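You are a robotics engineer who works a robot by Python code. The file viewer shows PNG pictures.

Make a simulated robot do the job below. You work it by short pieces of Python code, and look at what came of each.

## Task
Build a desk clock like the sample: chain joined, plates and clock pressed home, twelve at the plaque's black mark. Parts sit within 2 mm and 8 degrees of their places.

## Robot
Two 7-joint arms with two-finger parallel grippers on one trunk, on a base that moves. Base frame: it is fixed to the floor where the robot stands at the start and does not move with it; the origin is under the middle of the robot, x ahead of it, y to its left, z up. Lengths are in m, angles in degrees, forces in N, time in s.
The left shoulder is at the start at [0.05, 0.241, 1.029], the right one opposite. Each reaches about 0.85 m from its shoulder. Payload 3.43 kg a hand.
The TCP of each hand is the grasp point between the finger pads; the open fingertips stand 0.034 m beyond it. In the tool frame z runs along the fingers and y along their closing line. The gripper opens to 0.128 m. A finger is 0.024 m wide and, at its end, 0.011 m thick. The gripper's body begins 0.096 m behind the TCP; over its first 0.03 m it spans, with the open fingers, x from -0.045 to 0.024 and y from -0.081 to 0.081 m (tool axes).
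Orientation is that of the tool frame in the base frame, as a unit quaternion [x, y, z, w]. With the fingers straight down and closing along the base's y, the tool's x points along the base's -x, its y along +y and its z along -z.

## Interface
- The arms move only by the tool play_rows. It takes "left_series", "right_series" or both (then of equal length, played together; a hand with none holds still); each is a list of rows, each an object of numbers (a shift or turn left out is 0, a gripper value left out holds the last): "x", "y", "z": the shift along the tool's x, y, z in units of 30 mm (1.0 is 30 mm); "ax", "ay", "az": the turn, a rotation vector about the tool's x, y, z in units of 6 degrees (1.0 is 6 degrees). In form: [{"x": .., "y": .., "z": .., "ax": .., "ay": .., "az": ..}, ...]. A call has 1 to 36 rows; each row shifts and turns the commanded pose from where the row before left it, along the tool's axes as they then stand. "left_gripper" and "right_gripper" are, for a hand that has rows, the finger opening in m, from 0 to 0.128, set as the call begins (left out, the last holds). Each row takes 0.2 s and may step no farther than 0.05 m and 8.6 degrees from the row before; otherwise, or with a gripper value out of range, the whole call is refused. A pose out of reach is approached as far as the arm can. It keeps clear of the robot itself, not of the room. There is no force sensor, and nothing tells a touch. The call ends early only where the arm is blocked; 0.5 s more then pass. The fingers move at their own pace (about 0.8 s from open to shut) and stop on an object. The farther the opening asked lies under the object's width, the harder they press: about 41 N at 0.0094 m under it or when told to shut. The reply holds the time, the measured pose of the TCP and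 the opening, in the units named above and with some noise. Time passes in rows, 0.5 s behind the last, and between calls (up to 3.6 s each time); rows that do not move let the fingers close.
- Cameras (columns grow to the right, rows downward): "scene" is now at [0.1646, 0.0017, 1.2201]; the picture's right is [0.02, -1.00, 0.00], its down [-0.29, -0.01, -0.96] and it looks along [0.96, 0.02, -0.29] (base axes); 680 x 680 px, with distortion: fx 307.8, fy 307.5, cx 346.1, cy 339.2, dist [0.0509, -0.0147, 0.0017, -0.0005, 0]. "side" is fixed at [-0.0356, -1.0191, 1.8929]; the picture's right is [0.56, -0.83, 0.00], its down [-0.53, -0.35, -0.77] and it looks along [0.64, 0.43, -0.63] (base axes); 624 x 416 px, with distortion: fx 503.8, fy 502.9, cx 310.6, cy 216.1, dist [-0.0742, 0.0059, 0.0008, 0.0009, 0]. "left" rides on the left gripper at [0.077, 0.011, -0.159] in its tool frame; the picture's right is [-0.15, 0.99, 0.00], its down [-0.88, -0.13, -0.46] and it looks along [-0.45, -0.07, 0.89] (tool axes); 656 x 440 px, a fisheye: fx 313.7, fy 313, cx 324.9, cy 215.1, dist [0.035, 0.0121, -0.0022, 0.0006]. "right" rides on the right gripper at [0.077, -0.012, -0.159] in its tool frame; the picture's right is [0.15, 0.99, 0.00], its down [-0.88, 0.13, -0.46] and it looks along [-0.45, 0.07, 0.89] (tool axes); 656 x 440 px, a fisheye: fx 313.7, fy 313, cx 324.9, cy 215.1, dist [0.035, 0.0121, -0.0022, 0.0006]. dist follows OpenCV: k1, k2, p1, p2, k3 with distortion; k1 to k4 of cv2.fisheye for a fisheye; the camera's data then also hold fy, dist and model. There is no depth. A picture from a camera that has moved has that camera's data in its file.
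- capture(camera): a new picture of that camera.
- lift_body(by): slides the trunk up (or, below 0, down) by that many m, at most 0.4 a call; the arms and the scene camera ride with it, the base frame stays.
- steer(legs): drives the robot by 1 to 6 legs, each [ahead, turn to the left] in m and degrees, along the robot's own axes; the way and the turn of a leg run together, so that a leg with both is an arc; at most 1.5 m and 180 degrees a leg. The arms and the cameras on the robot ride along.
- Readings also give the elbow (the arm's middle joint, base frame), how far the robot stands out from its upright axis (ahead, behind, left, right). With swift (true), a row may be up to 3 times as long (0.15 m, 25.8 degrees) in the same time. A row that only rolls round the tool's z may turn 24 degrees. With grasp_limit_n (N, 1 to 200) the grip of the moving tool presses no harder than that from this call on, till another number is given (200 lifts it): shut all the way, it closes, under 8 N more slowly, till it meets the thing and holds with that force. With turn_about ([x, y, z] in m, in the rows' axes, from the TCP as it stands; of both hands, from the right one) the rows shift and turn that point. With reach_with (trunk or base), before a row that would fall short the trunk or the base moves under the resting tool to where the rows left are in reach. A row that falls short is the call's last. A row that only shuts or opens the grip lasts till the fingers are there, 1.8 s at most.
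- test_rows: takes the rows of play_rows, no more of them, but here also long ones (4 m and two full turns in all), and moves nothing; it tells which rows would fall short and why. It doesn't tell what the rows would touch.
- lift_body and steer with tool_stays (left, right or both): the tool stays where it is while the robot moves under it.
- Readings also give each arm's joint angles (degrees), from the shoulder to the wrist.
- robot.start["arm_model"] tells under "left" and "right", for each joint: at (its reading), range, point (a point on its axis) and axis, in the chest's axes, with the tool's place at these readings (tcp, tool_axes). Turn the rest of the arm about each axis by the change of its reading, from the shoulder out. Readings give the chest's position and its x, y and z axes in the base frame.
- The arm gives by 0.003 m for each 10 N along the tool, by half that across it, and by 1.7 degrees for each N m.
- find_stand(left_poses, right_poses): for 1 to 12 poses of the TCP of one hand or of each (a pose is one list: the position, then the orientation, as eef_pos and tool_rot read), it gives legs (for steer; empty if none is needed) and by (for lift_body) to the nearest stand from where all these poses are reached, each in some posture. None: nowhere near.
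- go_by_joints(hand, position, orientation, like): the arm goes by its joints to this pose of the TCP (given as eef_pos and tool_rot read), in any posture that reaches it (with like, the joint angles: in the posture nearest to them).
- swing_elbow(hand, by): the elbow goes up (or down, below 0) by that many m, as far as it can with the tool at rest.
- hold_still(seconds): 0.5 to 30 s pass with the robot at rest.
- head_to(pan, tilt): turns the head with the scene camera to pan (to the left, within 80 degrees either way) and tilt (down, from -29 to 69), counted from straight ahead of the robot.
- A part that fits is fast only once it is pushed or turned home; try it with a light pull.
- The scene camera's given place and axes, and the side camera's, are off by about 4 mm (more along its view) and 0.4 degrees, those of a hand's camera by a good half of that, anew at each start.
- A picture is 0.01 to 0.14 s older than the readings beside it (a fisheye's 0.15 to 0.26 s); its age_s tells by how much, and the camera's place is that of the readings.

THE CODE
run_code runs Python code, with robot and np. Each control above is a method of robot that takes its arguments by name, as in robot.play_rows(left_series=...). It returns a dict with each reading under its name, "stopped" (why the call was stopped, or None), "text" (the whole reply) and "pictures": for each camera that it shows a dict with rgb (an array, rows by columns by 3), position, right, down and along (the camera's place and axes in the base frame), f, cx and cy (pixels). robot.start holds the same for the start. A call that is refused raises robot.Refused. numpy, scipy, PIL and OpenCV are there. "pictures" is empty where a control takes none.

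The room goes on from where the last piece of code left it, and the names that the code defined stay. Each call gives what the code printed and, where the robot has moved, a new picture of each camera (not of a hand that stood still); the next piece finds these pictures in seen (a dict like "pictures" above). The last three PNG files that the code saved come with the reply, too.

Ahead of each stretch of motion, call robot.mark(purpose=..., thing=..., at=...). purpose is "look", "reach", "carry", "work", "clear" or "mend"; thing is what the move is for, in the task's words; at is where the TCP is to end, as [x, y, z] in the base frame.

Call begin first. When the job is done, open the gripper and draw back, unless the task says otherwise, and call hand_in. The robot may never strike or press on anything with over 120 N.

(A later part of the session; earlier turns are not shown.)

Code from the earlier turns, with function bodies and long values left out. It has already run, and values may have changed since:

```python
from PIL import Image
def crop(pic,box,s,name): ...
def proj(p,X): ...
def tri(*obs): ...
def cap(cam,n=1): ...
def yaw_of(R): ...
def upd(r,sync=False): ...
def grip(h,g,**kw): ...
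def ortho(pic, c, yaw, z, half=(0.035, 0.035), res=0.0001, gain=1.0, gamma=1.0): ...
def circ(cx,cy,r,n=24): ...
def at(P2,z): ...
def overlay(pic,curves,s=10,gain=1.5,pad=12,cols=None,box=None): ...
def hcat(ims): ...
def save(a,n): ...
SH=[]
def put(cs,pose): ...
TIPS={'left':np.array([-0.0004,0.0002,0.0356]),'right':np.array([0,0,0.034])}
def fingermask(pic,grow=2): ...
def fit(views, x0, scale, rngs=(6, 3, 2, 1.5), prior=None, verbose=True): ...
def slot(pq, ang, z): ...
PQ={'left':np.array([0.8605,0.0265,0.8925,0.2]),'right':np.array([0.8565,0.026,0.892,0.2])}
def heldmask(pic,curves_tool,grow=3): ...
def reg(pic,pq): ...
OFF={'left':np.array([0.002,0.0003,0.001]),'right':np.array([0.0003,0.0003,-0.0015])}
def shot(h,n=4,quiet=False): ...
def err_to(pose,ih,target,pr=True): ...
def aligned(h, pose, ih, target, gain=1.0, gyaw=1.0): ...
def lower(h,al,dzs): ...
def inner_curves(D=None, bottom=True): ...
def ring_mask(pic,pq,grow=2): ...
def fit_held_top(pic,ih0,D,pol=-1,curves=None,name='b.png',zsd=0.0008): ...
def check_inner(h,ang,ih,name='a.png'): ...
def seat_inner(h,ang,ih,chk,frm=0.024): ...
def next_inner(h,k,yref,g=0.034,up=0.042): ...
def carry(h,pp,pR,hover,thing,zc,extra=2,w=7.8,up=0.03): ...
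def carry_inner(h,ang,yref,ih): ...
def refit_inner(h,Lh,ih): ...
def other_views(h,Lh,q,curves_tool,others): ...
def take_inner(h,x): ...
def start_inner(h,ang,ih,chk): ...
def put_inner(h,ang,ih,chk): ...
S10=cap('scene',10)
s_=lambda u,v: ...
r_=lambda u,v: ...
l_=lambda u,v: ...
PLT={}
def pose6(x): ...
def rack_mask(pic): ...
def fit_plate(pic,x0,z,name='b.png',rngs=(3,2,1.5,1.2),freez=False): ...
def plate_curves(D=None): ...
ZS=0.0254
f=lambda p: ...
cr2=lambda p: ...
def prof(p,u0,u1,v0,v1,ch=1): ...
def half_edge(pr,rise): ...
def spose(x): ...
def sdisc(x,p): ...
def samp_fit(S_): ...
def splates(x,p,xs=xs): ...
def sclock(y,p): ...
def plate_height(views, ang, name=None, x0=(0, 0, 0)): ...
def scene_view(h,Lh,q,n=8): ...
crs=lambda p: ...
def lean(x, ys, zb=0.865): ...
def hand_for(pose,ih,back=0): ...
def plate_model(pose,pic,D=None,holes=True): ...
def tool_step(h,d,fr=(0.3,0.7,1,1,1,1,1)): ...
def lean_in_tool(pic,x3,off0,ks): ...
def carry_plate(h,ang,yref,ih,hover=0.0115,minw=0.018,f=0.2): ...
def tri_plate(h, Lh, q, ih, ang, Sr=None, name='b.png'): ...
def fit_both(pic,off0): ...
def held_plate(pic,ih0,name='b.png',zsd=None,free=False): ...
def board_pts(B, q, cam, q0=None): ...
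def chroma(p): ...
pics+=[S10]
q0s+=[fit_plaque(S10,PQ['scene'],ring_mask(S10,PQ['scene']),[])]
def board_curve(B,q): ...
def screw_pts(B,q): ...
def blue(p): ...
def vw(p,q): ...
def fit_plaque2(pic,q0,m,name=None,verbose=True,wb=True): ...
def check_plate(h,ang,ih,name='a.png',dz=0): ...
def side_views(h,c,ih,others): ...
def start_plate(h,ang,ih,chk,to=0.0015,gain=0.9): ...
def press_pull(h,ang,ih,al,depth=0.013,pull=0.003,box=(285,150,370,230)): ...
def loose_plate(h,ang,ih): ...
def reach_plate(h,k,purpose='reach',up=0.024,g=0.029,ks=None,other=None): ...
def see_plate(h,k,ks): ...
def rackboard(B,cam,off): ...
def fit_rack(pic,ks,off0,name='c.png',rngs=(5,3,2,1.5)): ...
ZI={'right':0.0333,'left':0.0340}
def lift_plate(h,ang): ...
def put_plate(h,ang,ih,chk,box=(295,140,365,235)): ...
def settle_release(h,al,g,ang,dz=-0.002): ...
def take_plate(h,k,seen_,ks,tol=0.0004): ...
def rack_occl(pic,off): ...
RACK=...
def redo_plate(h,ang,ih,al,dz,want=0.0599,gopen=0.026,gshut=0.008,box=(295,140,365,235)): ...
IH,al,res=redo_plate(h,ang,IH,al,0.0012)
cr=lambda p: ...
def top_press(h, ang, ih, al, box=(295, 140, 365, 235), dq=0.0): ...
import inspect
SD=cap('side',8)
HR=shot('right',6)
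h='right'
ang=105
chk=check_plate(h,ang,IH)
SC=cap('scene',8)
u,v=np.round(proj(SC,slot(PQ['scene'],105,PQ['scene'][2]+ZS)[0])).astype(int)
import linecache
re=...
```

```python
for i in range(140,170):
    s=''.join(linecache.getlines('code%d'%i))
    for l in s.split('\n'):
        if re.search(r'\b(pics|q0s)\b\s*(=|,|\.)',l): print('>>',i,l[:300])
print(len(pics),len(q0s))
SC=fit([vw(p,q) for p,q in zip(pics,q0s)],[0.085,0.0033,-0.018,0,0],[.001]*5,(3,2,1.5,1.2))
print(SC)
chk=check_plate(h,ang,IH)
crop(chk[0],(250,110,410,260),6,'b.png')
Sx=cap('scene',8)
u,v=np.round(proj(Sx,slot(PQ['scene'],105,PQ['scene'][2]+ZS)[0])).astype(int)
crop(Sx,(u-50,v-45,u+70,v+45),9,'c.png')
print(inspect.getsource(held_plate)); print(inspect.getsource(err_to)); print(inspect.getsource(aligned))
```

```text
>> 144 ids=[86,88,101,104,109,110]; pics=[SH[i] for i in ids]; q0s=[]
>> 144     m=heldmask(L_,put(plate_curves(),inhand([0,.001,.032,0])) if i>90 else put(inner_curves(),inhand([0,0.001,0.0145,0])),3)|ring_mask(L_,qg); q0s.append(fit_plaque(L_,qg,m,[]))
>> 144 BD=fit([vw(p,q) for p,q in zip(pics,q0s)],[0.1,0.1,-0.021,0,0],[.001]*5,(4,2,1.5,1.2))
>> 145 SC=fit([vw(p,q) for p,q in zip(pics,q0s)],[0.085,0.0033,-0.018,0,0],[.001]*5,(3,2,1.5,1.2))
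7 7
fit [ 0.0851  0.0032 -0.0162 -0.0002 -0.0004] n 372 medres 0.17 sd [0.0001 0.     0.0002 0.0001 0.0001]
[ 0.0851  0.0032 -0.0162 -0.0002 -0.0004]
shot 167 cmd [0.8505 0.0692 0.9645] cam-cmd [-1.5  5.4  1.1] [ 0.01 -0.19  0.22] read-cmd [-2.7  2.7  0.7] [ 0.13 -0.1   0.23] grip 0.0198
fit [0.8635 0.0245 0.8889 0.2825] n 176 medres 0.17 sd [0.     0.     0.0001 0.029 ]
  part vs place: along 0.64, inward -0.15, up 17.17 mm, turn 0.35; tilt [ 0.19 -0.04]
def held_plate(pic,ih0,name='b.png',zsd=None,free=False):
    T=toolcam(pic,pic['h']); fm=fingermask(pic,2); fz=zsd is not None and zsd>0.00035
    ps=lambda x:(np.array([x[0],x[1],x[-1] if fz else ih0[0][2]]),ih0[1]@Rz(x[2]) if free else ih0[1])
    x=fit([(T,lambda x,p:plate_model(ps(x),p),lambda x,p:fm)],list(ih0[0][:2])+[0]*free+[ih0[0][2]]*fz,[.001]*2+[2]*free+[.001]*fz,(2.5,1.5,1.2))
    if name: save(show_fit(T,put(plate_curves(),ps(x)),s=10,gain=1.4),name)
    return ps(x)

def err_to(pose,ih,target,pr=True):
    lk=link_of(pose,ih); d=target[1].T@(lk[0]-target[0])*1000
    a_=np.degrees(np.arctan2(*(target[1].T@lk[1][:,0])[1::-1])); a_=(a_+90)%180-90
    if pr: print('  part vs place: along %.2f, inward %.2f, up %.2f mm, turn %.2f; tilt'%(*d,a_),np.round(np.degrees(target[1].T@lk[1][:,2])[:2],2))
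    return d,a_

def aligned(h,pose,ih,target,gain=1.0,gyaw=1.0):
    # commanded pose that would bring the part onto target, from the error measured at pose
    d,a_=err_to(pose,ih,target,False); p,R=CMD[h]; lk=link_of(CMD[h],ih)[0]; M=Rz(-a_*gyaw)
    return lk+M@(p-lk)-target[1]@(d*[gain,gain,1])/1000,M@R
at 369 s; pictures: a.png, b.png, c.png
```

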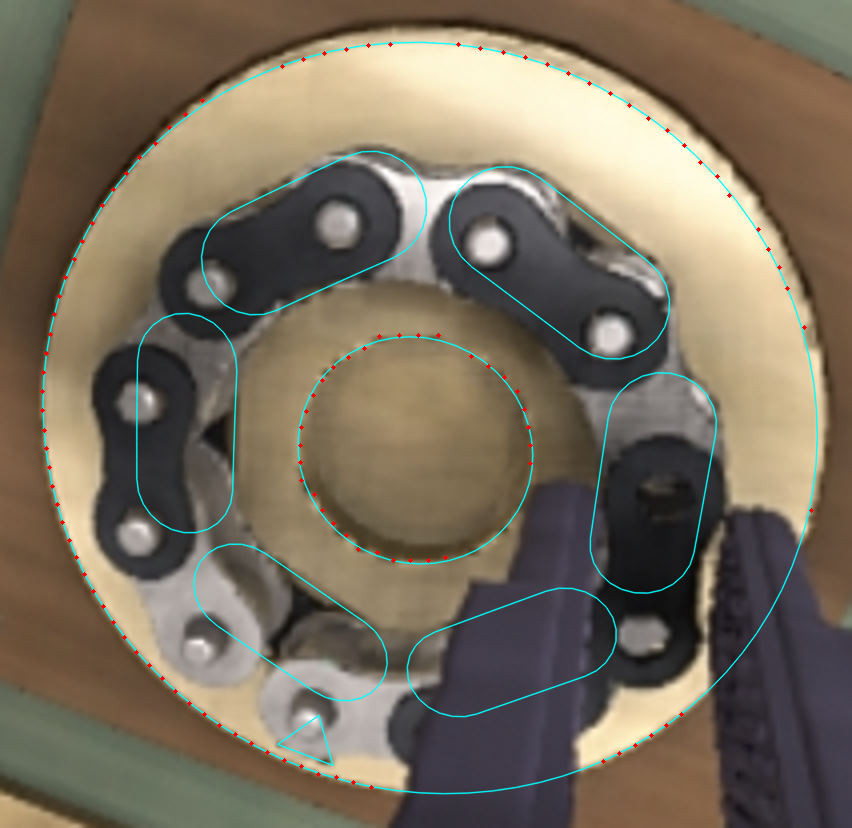

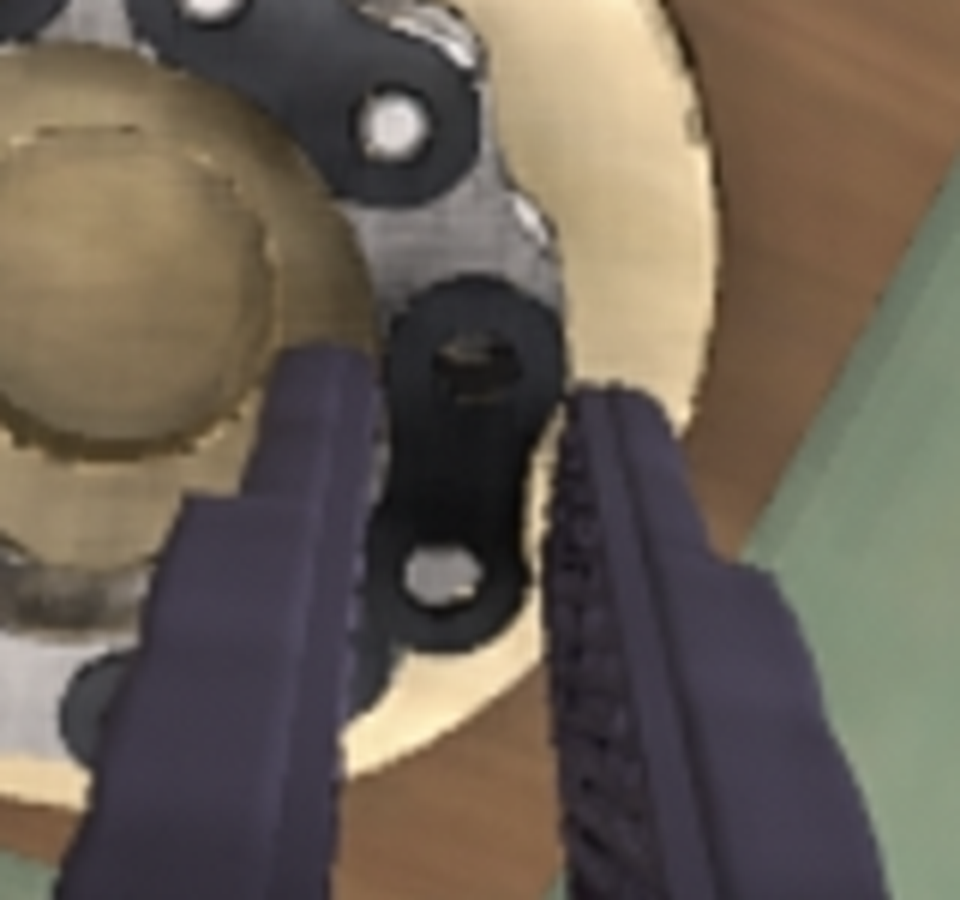

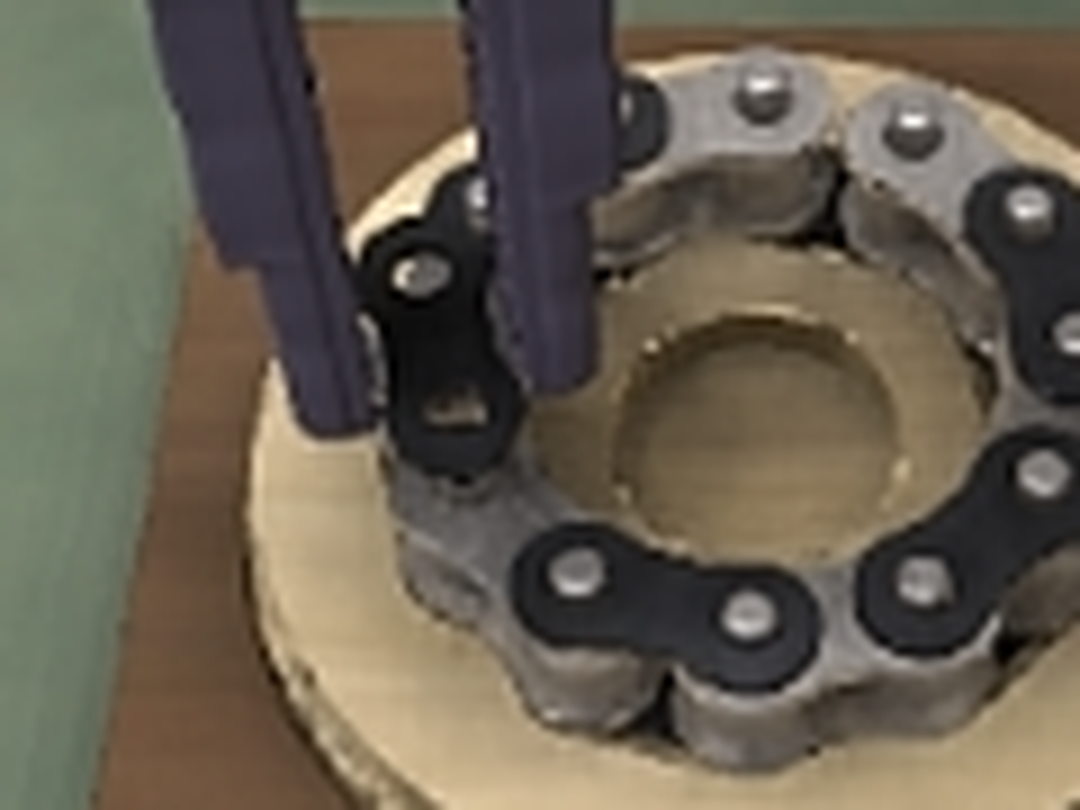

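```python
for k in (164,165,167):
    ih2=held_plate(SH[k],IH,name=None,free=True); print(k,ih2[0]*1000,yaw_of(ih2[1]) if False else '')
ih2=held_plate(chk[0],IH,name='b.png')
print(ih2[0]*1000)
err_to(chk[0]['pose'],ih2,chk[2])
c165=check_plate
q0=PQ[h]; 
for k in (163,164,165):
    L_=SH[k]; m=heldmask(L_,put(plate_curves(),IH),3)|ring_mask(L_,q0); q=fit_plaque2(L_,q0,m,verbose=False,wb=False); print(k,q); err_to(L_['pose'],ih2,slot(q,105,q[2]+ZS))
```

```text
fit [-0.0011  0.0011 -0.5527] n 48 medres 0.29 sd [0.0001 0.0001 0.5955]
164 [-1.1128  1.0552 33.0505] 
fit [-0.0011  0.0011 -0.5142] n 46 medres 0.29 sd [0.0001 0.0001 0.5885]
165 [-1.1139  1.0693 33.0505] 
fit [-0.0012  0.001  -0.2818] n 50 medres 0.27 sd [0.0001 0.0001 0.5682]
167 [-1.1795  1.0178 33.0505] 
fit [-0.0012  0.001 ] n 50 medres 0.31 sd [0.0001 0.0001]
[-1.2162  1.0117 33.0505]
  part vs place: along -0.49, inward -0.10, up 17.17 mm, turn 0.35; tilt [ 0.19 -0.04]
163 [0.8637 0.0248 0.8893 0.3165]
  part vs place: along -0.33, inward 0.06, up -0.28 mm, turn 0.38; tilt [ 0.24 -0.04]
164 [0.8633 0.0244 0.8907 0.2664]
  part vs place: along -0.78, inward -0.08, up 1.32 mm, turn 0.37; tilt [ 0.33 -0.13]
165 [0.8633 0.0244 0.8907 0.2641]
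  part vs place: along -0.77, inward -0.09, up 1.33 mm, turn 0.37; tilt [ 0.33 -0.13]
at 369 s; pictures: b.png
```

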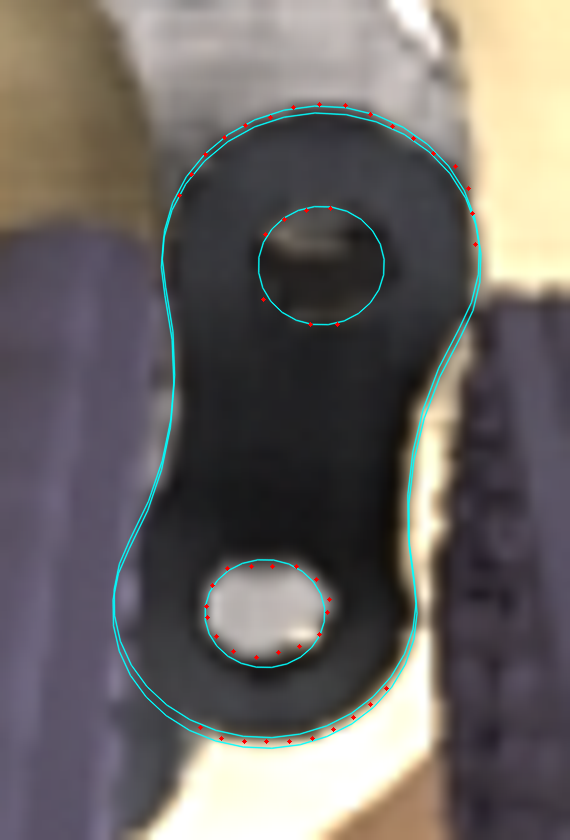

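```python
IH=(np.array([-0.0006,0.001,0.0316]),IH[1])
def cr_(p,box,s): return np.array(Image.fromarray(p['rgb']).crop(box).resize(((box[2]-box[0])*s,(box[3]-box[1])*s),Image.BICUBIC))
def top_press2(h,ang,ih,al,depth=0.0205,box=(295,140,365,235)):
    robot.mark(purpose='work',thing='press the plate home',at=[float(v) for v in al[0]+[0,0,0.0021]])
    grip(h,0.026); lower(h,al,[0.004,0.0062,0.0062]); grip(h,0.0115); L1=shot(h,quiet=True)
    r=lower(h,al,[0.0035,0.0,-0.3*depth,-0.6*depth,-0.85*depth]+[-depth]*5); print(r['stopped'])
    L2_=shot(h); q0=PQ[h]+[0,0,-depth-0.0025,0]; q=fit_plaque2(L2_,q0,fingermask(L2_,3)|ring_mask(L2_,q0)|heldmask(L2_,put(plate_curves(),ih),6),wb=False)
    tip=L2_['pose'][0]+L2_['pose'][1]@TIPS[h]; sl=slot(q,ang,q[2]); print('tip vs slot',sl[1].T@(tip-sl[0])*1000,'opening',L2_['grip'])
    save(hcat([cr_(L1,box,9),cr_(L2_,box,9)]),'a.png')
    return L1,L2_,r
robot.mark(purpose='mend',thing='plate back onto its two pins',at=[float(v) for v in al[0]+[0,0,0.0003]])
lower(h,al,[0.011,0.0075,0.005,0.0025,0.0003,0.0003,0.0003,0.0003])
c=check_plate(h,ang,IH,name=None)
if c[3][0][2]<2.8:
    L1,L2_,r=top_press2(h,ang,IH,al)
    Sx=cap('scene',8); crop(Sx,(u-50,v-45,u+70,v+45),9,'c.png')
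else: crop(c[0],(250,110,410,260),6,'b.png')
```

```text
shot 168 cmd [0.8505 0.0692 0.9478] cam-cmd [-0.9  4.3  1.2] [ 0.04 -0.26  0.29] read-cmd [-2.3  3.5 -0.3] [ 0.13 -0.1   0.23] grip 0.0198
fit [0.8633 0.0247 0.8897 0.3036] n 170 medres 0.17 sd [0.     0.     0.0001 0.0282]
  part vs place: along -0.14, inward 0.17, up 1.08 mm, turn 0.38; tilt [ 0.26 -0.03]
None
shot 170 cmd [0.8505 0.0692 0.927 ] cam-cmd [-2.1  4.3 24.8] [ 0.26 -0.75  0.13] read-cmd [-0.8  4.3 23.8] [ 0.43 -0.64  0.23] grip 0.0123
fit [0.8626 0.0251 0.8662 0.2492] n 169 medres 0.17 sd [0.     0.     0.0001 0.0284]
tip vs slot [-0.4098  0.6504 25.9017] opening 0.0123
at 375 s; pictures: scene, right, side, a.png, c.png
```

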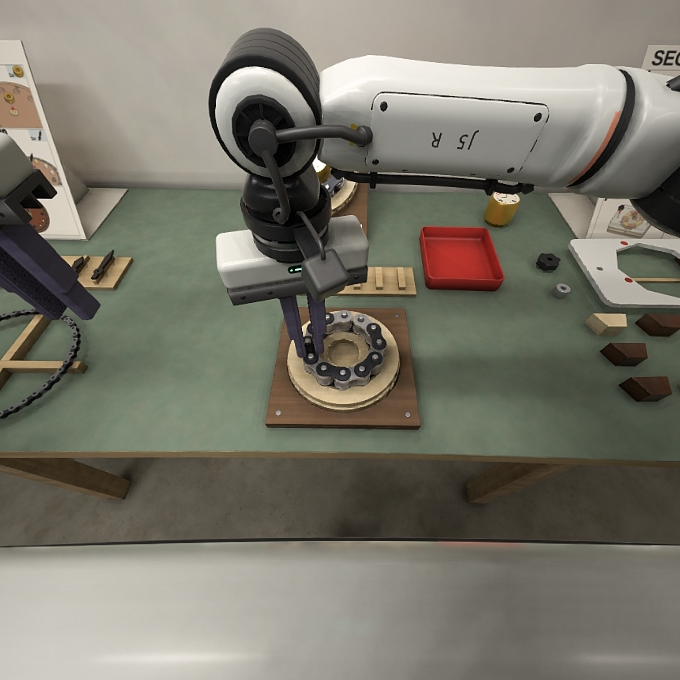

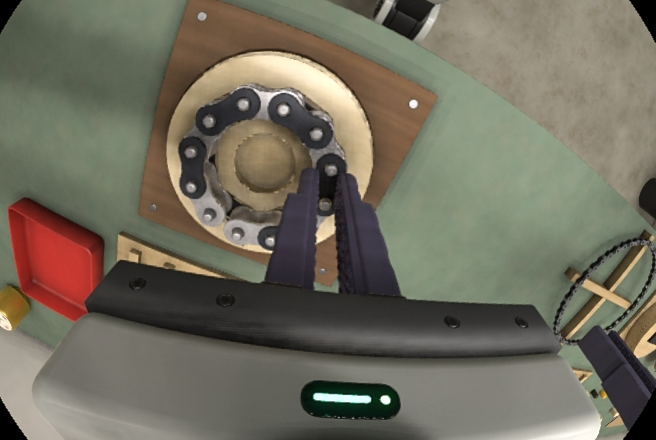

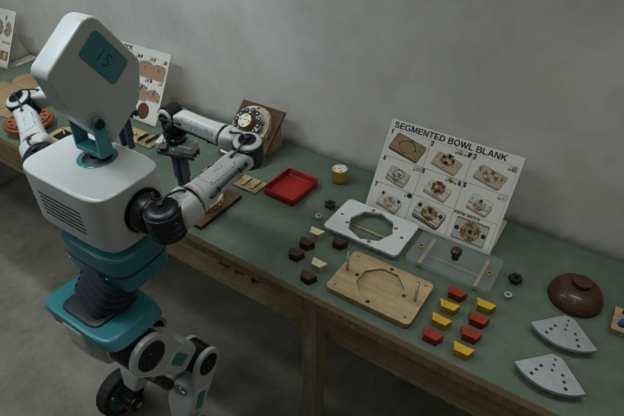

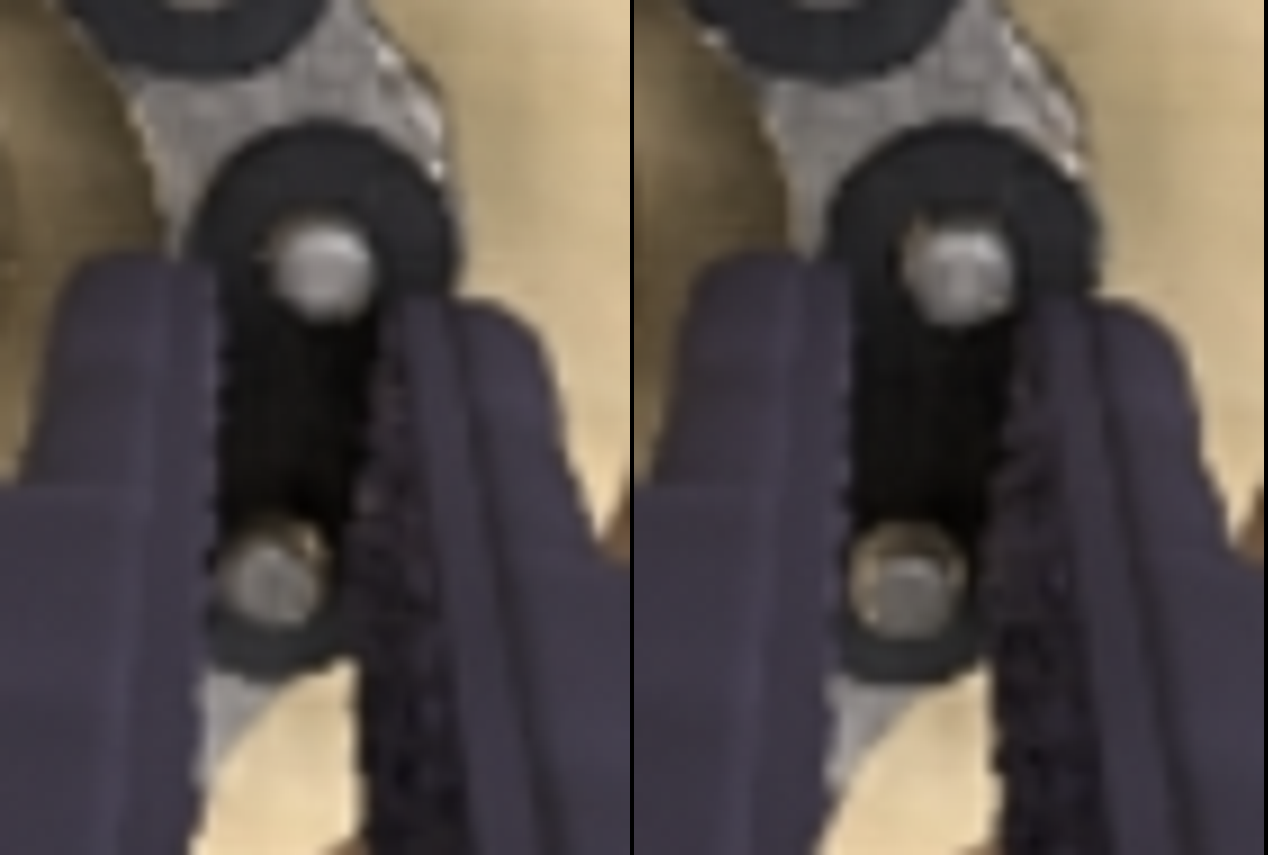

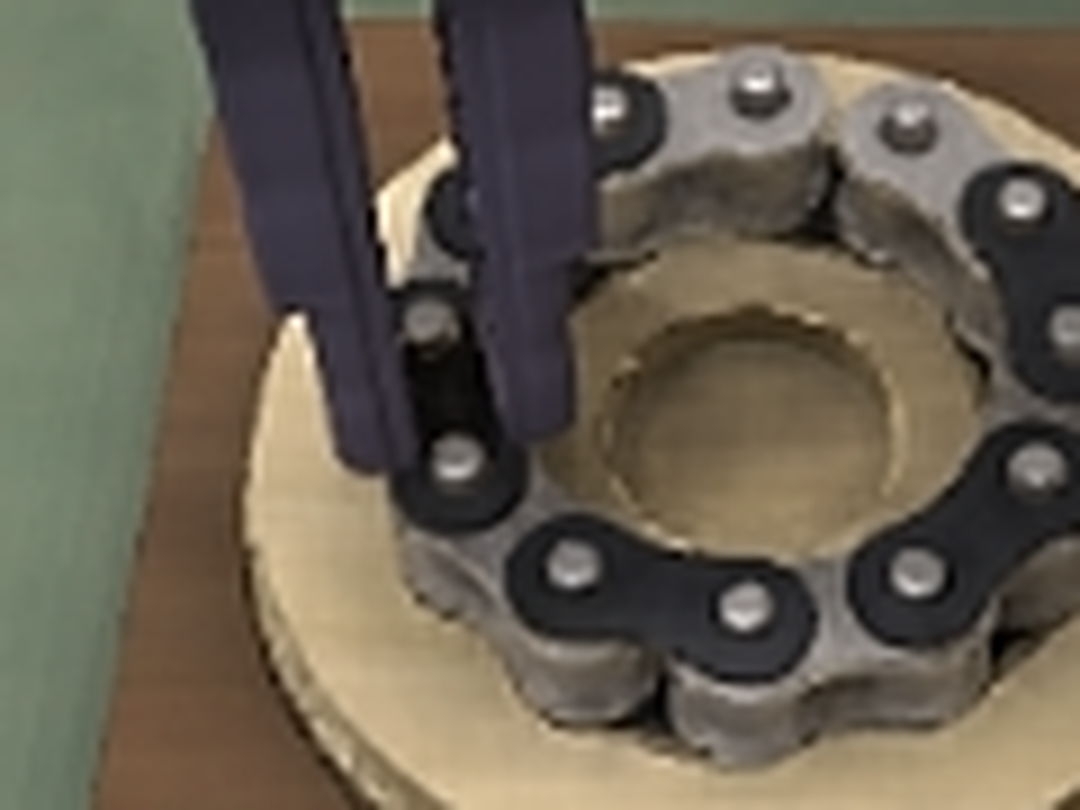

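```python
def pull_check(h,ang,ih,al,depth=0.0205,box=(295,140,365,235),up=0.003,gdz=0.0):
    robot.mark(purpose='work',thing='light pull on the plate',at=[float(v) for v in al[0]+[0,0,up]])
    lower(h,al,[-0.6*depth,-0.2*depth,0.002,0.005,0.005]); grip(h,0.026); L0=shot(h,quiet=True); lower(h,al,[0.002,gdz,gdz])
    r=grip(h,0.008); upd(robot.hold_still(seconds=0.5)); cA=check_plate(h,ang,ih,name=None); SA=cap('scene',6)
    lower(h,al,[0.002,up,up,up,up]); cB=check_plate(h,ang,ih,name=None); SB=cap('scene',6)
    save(hcat([cr_(cA[0],box,9),cr_(cB[0],box,9)]),'c.png'); u,v=np.round(proj(SA,slot(PQ['scene'],ang,PQ['scene'][2]+ZS)[0])).astype(int); bx=(u-25,v-25,u+25,v+25)
    save(hcat([cr_(SA,bx,14),cr_(SB,bx,14)]),'b.png'); print('TCP',(cA[0]['pose'][0][2]-cA[1][2])*1000,'rose by %.2f mm'%(cB[3][0][2]-cA[3][0][2])); return cA,cB,L0
cA,cB,L0=pull_check(h,ang,IH,al,up=0.0032)
save(hcat([cr_(L2_,(295,140,365,235),9),cr_(L0,(295,140,365,235),9)]),'a.png')
```

```text
shot 172 cmd [0.8505 0.0692 0.9475] cam-cmd [-1.   5.   1.7] [-0.02  0.05  0.2 ] read-cmd [-1.3  4.3  2.7] [0.08 0.24 0.11] grip 0.0201
fit [0.8622 0.0247 0.8893 0.2706] n 168 medres 0.20 sd [0.     0.0001 0.0001 0.0316]
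  part vs place: along -0.98, inward 0.43, up 1.20 mm, turn 0.33; tilt [-0.06 -0.01]
shot 173 cmd [0.8505 0.0692 0.9507] cam-cmd [-1.6  4.9 -0.3] [0.09 0.13 0.2 ] read-cmd [-2.8  2.9 -0.5] [0.2  0.26 0.11] grip 0.0201
fit [0.8621 0.025  0.8909 0.267 ] n 174 medres 0.20 sd [0.     0.0001 0.0001 0.0368]
  part vs place: along -0.95, inward 0.63, up 2.86 mm, turn 0.33; tilt [-0.1   0.13]
TCP 58.19640134682924 rose by 1.67 mm
at 380 s; pictures: scene, right, side, c.png, b.png, a.png
```

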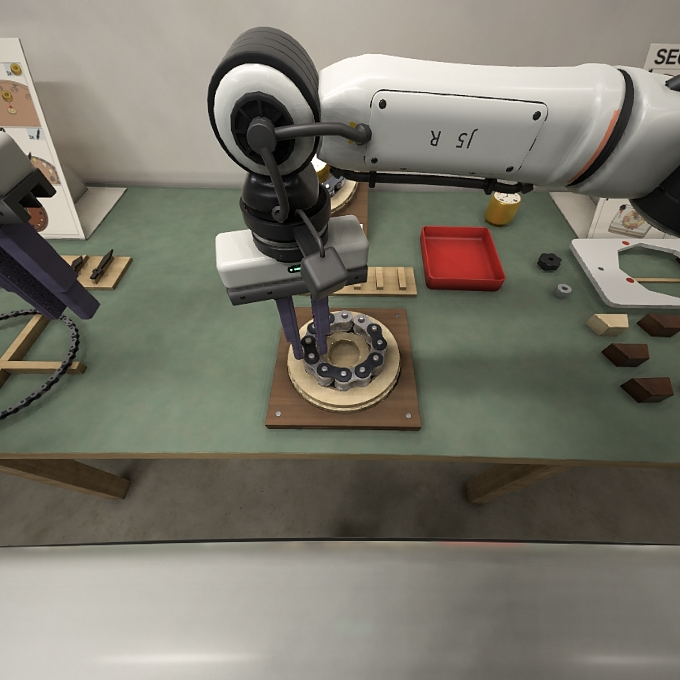

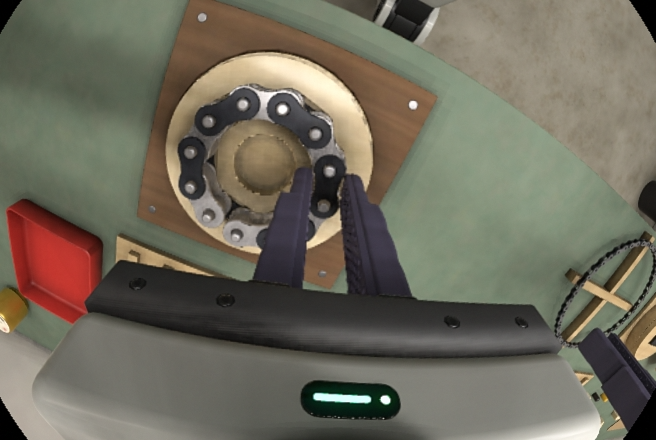

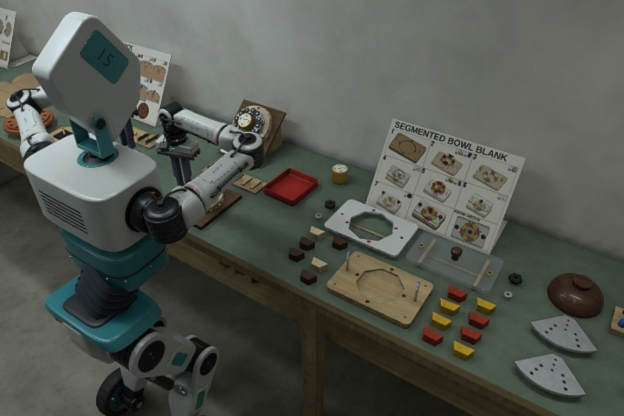

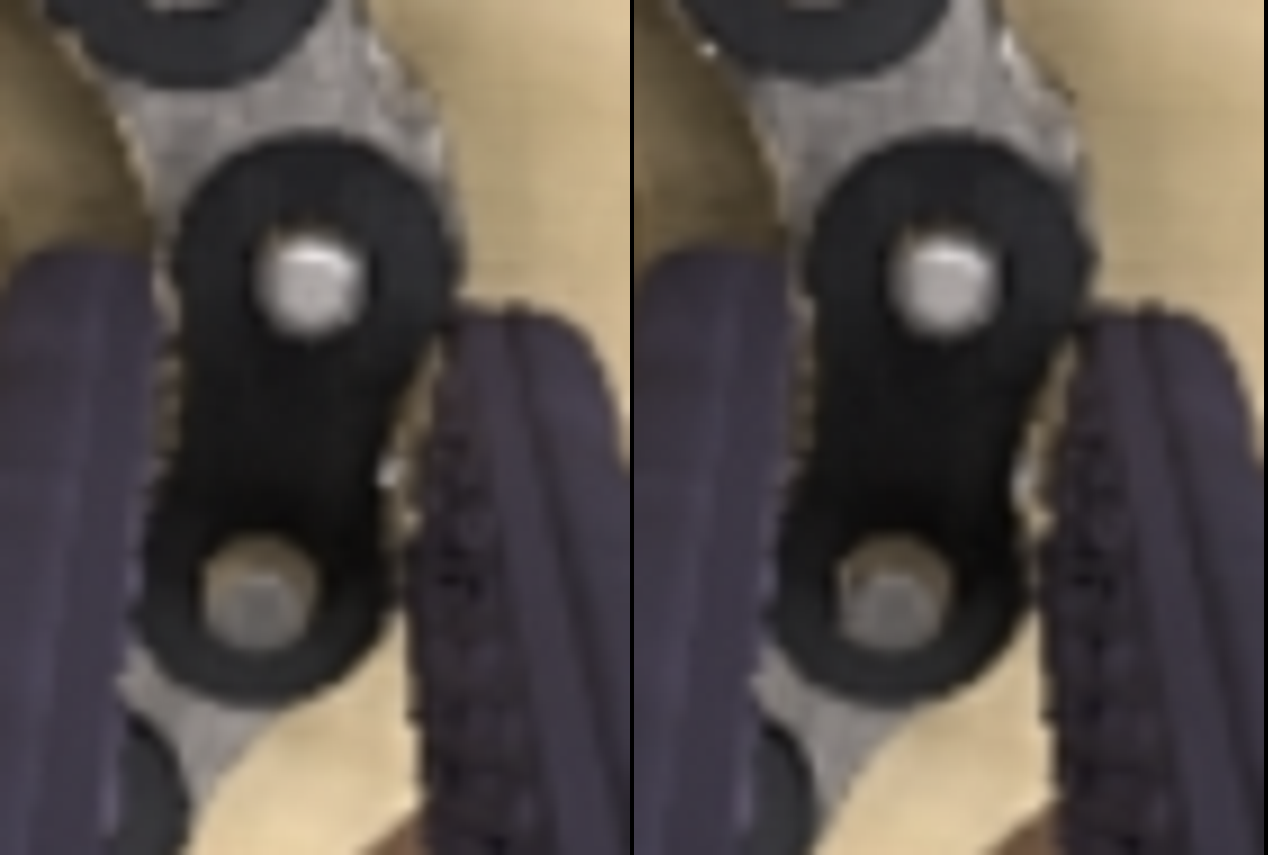

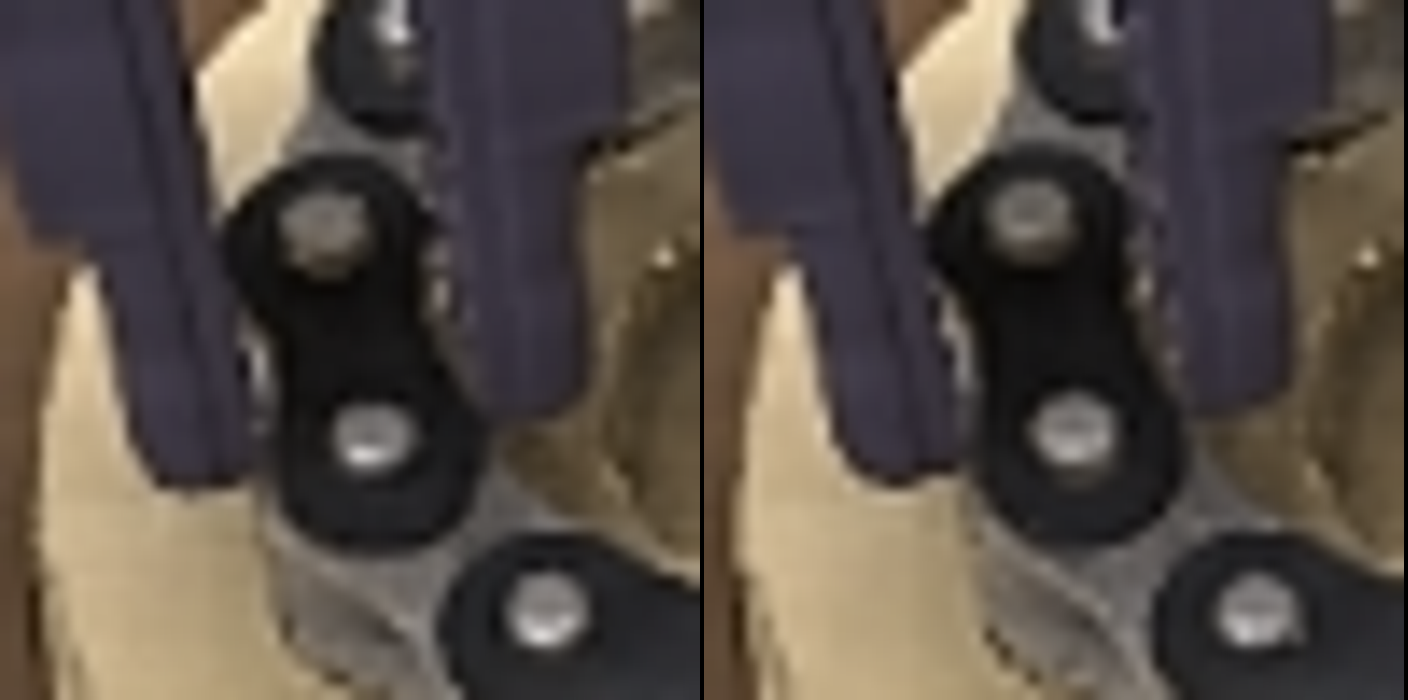

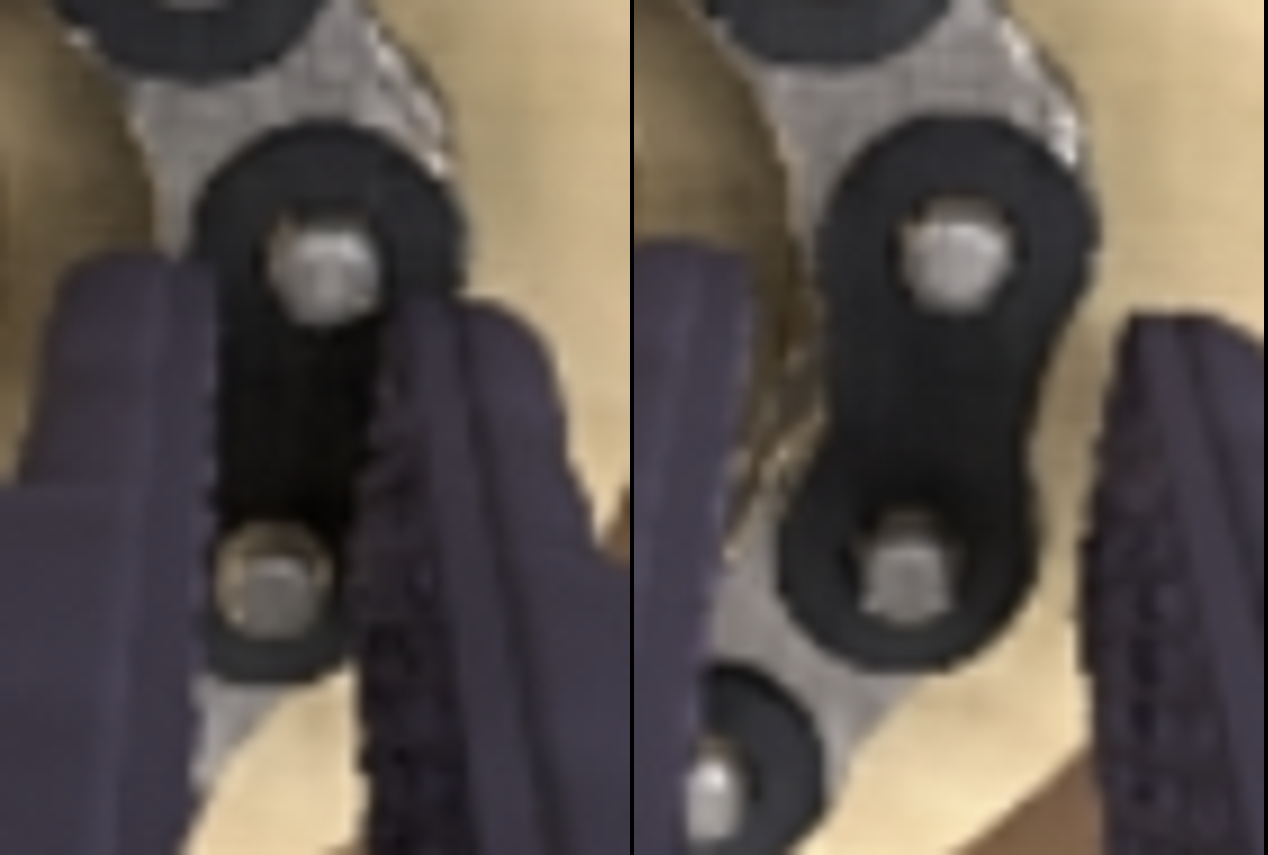

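```python
from scipy import ndimage as ndi
def pin_shift(A,B,cs,r=5):
    out=[]
    ga=A['f32'].mean(2); gb=B['f32'].mean(2)
    for (u,v) in cs:
        best=None
        yy,xx=np.mgrid[v-r:v+r+1,u-r:u+r+1]
        for du in np.arange(-2,2.01,.1):
            for dv in np.arange(-2,2.01,.1):
                b=ndi.map_coordinates(gb,[yy+dv,xx+du],order=1); a=ga[yy,xx]
                e=np.mean((a-a.mean()-(b-b.mean()))**2)
                if best is None or e<best[0]: best=(e,du,dv)
        out.append(np.round(best[1:],2))
    return out
print('now ',pin_shift(cA[0],cB[0],[(329,171),(324,206),(316,134)]))
print('fail',pin_shift(SH[163],SH[164],[(329,171),(324,206),(316,134)]))
print(PLT,RACK,OFF,ZI,PQ)
```

```text
now  [array([0., 0.]), array([0.3, 0.3]), array([-0.3, -1. ])]
fail [array([-0.2, -1.2]), array([ 0. , -1.1]), array([ 0.3, -0.5])]
{0: array([1.0359, 0.1282, 0.    ]), 1: array([1.0359, 0.0878, 0.    ]), 2: array([1.0358, 0.0475, 0.    ]), 3: array([1.0432, 0.0058, 0.    ]), 4: array([ 1.0359, -0.0328,  0.    ])} [0] {'left': array([ 0.0005, -0.0012,  0.001 ]), 'right': array([ 0.0022, -0.0041, -0.0015])} {'right': 0.0336, 'left': 0.034} {'left': array([0.8595, 0.027 , 0.893 , 0.2   ]), 'right': array([0.863 , 0.0244, 0.8892, 0.25  ]), 'scene': array([0.8588, 0.0266, 0.8918, 0.161 ])}
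at 380 s; pictures: none, as the robot has not moved
```

```python
Sx=cap('scene',8); Sd2=cap('side',12)
print(S10['position'],Sx['position'],Sx['along'],S10['along'])
for nm,p in (('S10',S10),('Sx',Sx),('Sd2',Sd2)): print(nm,proj(p,np.array([1.239,-0.286,0.9])))
u,v=np.round(proj(S10,np.array([1.239,-0.286,0.89]))).astype(int)
A=cr_(S10,(u-28,v-28,u+28,v+28),14)
u,v=np.round(proj(Sd2,np.array([1.239,-0.286,0.89]))).astype(int)
B=cr_(Sd2,(u-20,v-20,u+20,v+20),19)
save(hcat([A,B]),'a.png')
good=[]
for i,p in enumerate(SH):
    try:
        uv=proj(p,np.array([1.239,-0.286,0.9]))
        if 10<uv[0]<646 and 10<uv[1]<300: good.append((i,p['h'],np.round(uv).astype(int).tolist(),round(float(np.linalg.norm(p['position']-[1.239,-0.286,0.9])),2)))
    except Exception as e: pass
print(good)
```

```text
[0.6215 0.0191 1.2611] [0.6217 0.0191 1.2637] [ 0.5737  0.0107 -0.819 ] [ 0.5738  0.0107 -0.8189]
S10 [499.3423 197.3118]
Sx [498.8807 198.5392]
Sd2 [339.79   169.9838]
[(32, 'left', [642, 294], 0.52), (34, 'left', [642, 294], 0.52), (36, 'left', [642, 294], 0.52), (37, 'left', [645, 292], 0.52), (38, 'left', [646, 298], 0.52)]
at 380 s; pictures: a.png
```

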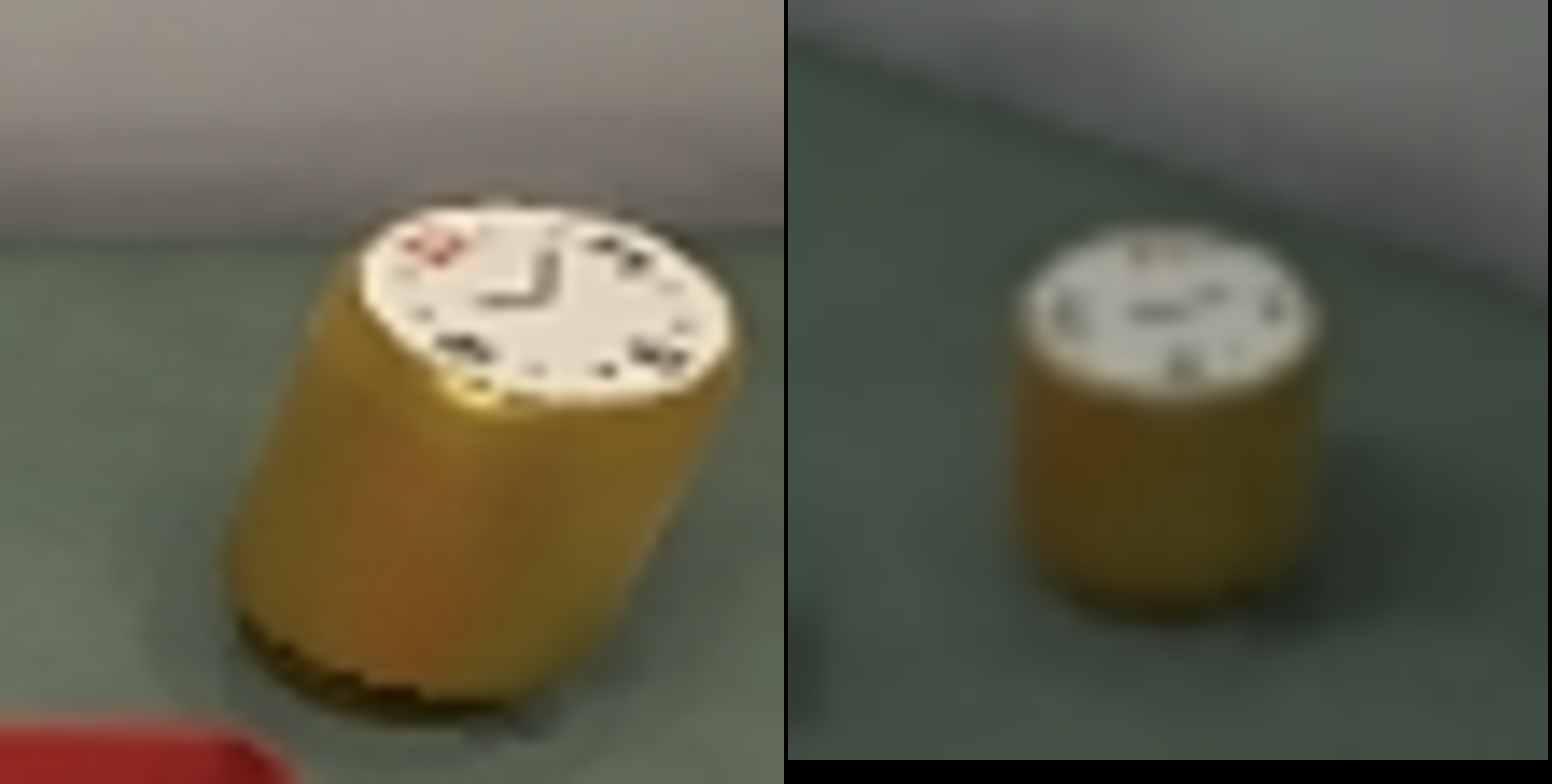

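```python
def cyl_model(c,zt,r,pic,zb=None,face=None,n=48):
    # silhouette sides, lower front arc, and face circle (normals outward)
    d=pic['position'][:2]-np.array(c[:2]); D=np.linalg.norm(d); a0=np.arctan2(d[1],d[0]); Ps=[];Ns=[];po=[]
    if face:
        c2,m2=circ(c[0],c[1],face,n); Ps.append(at(c2,zt)); Ns.append(np.c_[at(m2,0),np.tile([0,0,1.],(n,1))]); po.append(-np.ones(n))
    return np.vstack(Ps),np.vstack(Ns),np.concatenate(po)
Sr=reg(S10,PQ['scene']) if False else S10
q10=fit_plaque2(S10,PQ['scene'],ring_mask(S10,PQ['scene']),wb=False)
qx=fit_plaque2(Sx,PQ['scene'],ring_mask(Sx,PQ['scene']),wb=False)
f_=lambda x,p:cyl_model(x[:2],x[2],0,p,face=x[3])
X,res=tri((S10,np.array([471+547/14,169+305/14])),(Sd2,np.array([320+(1170-788)/19,150+310/19]))); print(X,res)
xc=fit([(dict(S10,ch=2),f_,None)],[X[0],X[1],X[2],0.026],[.001]*4,(3,2,1.5,1.2),prior=[1,1,0.0001,1])
xd=fit([(dict(Sd2,ch=2),f_,None)],[X[0],X[1],X[2],0.026],[.001]*4,(3,2,1.5,1.2),prior=[1,1,0.0001,1])
def clock_curves(c,zt,r=0.0267,H=0.044,rs=0.023,hs=0.008):
    return [at(circ(c[0],c[1],r,48)[0],zt),at(circ(c[0],c[1],r,48)[0],zt-H),at(circ(c[0],c[1],rs,48)[0],zt-H-hs)]
save(hcat([overlay(S10,clock_curves(xc,xc[2],xc[3]),14,1.3),overlay(Sd2,clock_curves(xd,xd[2],xd[3]),18,1.8)]),'a.png')
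save(hcat([ortho(S10,xc,0,xc[2]),ortho(Sd2,xd,0,xd[2],gain=1.5)]),'b.png')
```

```text
fit [0.859  0.0269 0.8913 0.2017] n 166 medres 0.15 sd [0.0001 0.0001 0.0002 0.0465]
fit [0.8592 0.0272 0.8909 0.2299] n 163 medres 0.18 sd [0.0001 0.0001 0.0003 0.0649]
[ 1.2258 -0.2939  0.9233] [array([ 0.06, -1.11]), array([-0.1 ,  0.56])]
fit [ 1.2109 -0.2872  0.9233  0.0198] n 37 medres 0.15 sd [0.0003 0.0003 0.0001 0.0002]
fit [ 1.2189 -0.2961  0.9233  0.0258] n 48 medres 0.06 sd [0.0001 0.0001 0.     0.0001]
at 380 s; pictures: a.png, b.png
```

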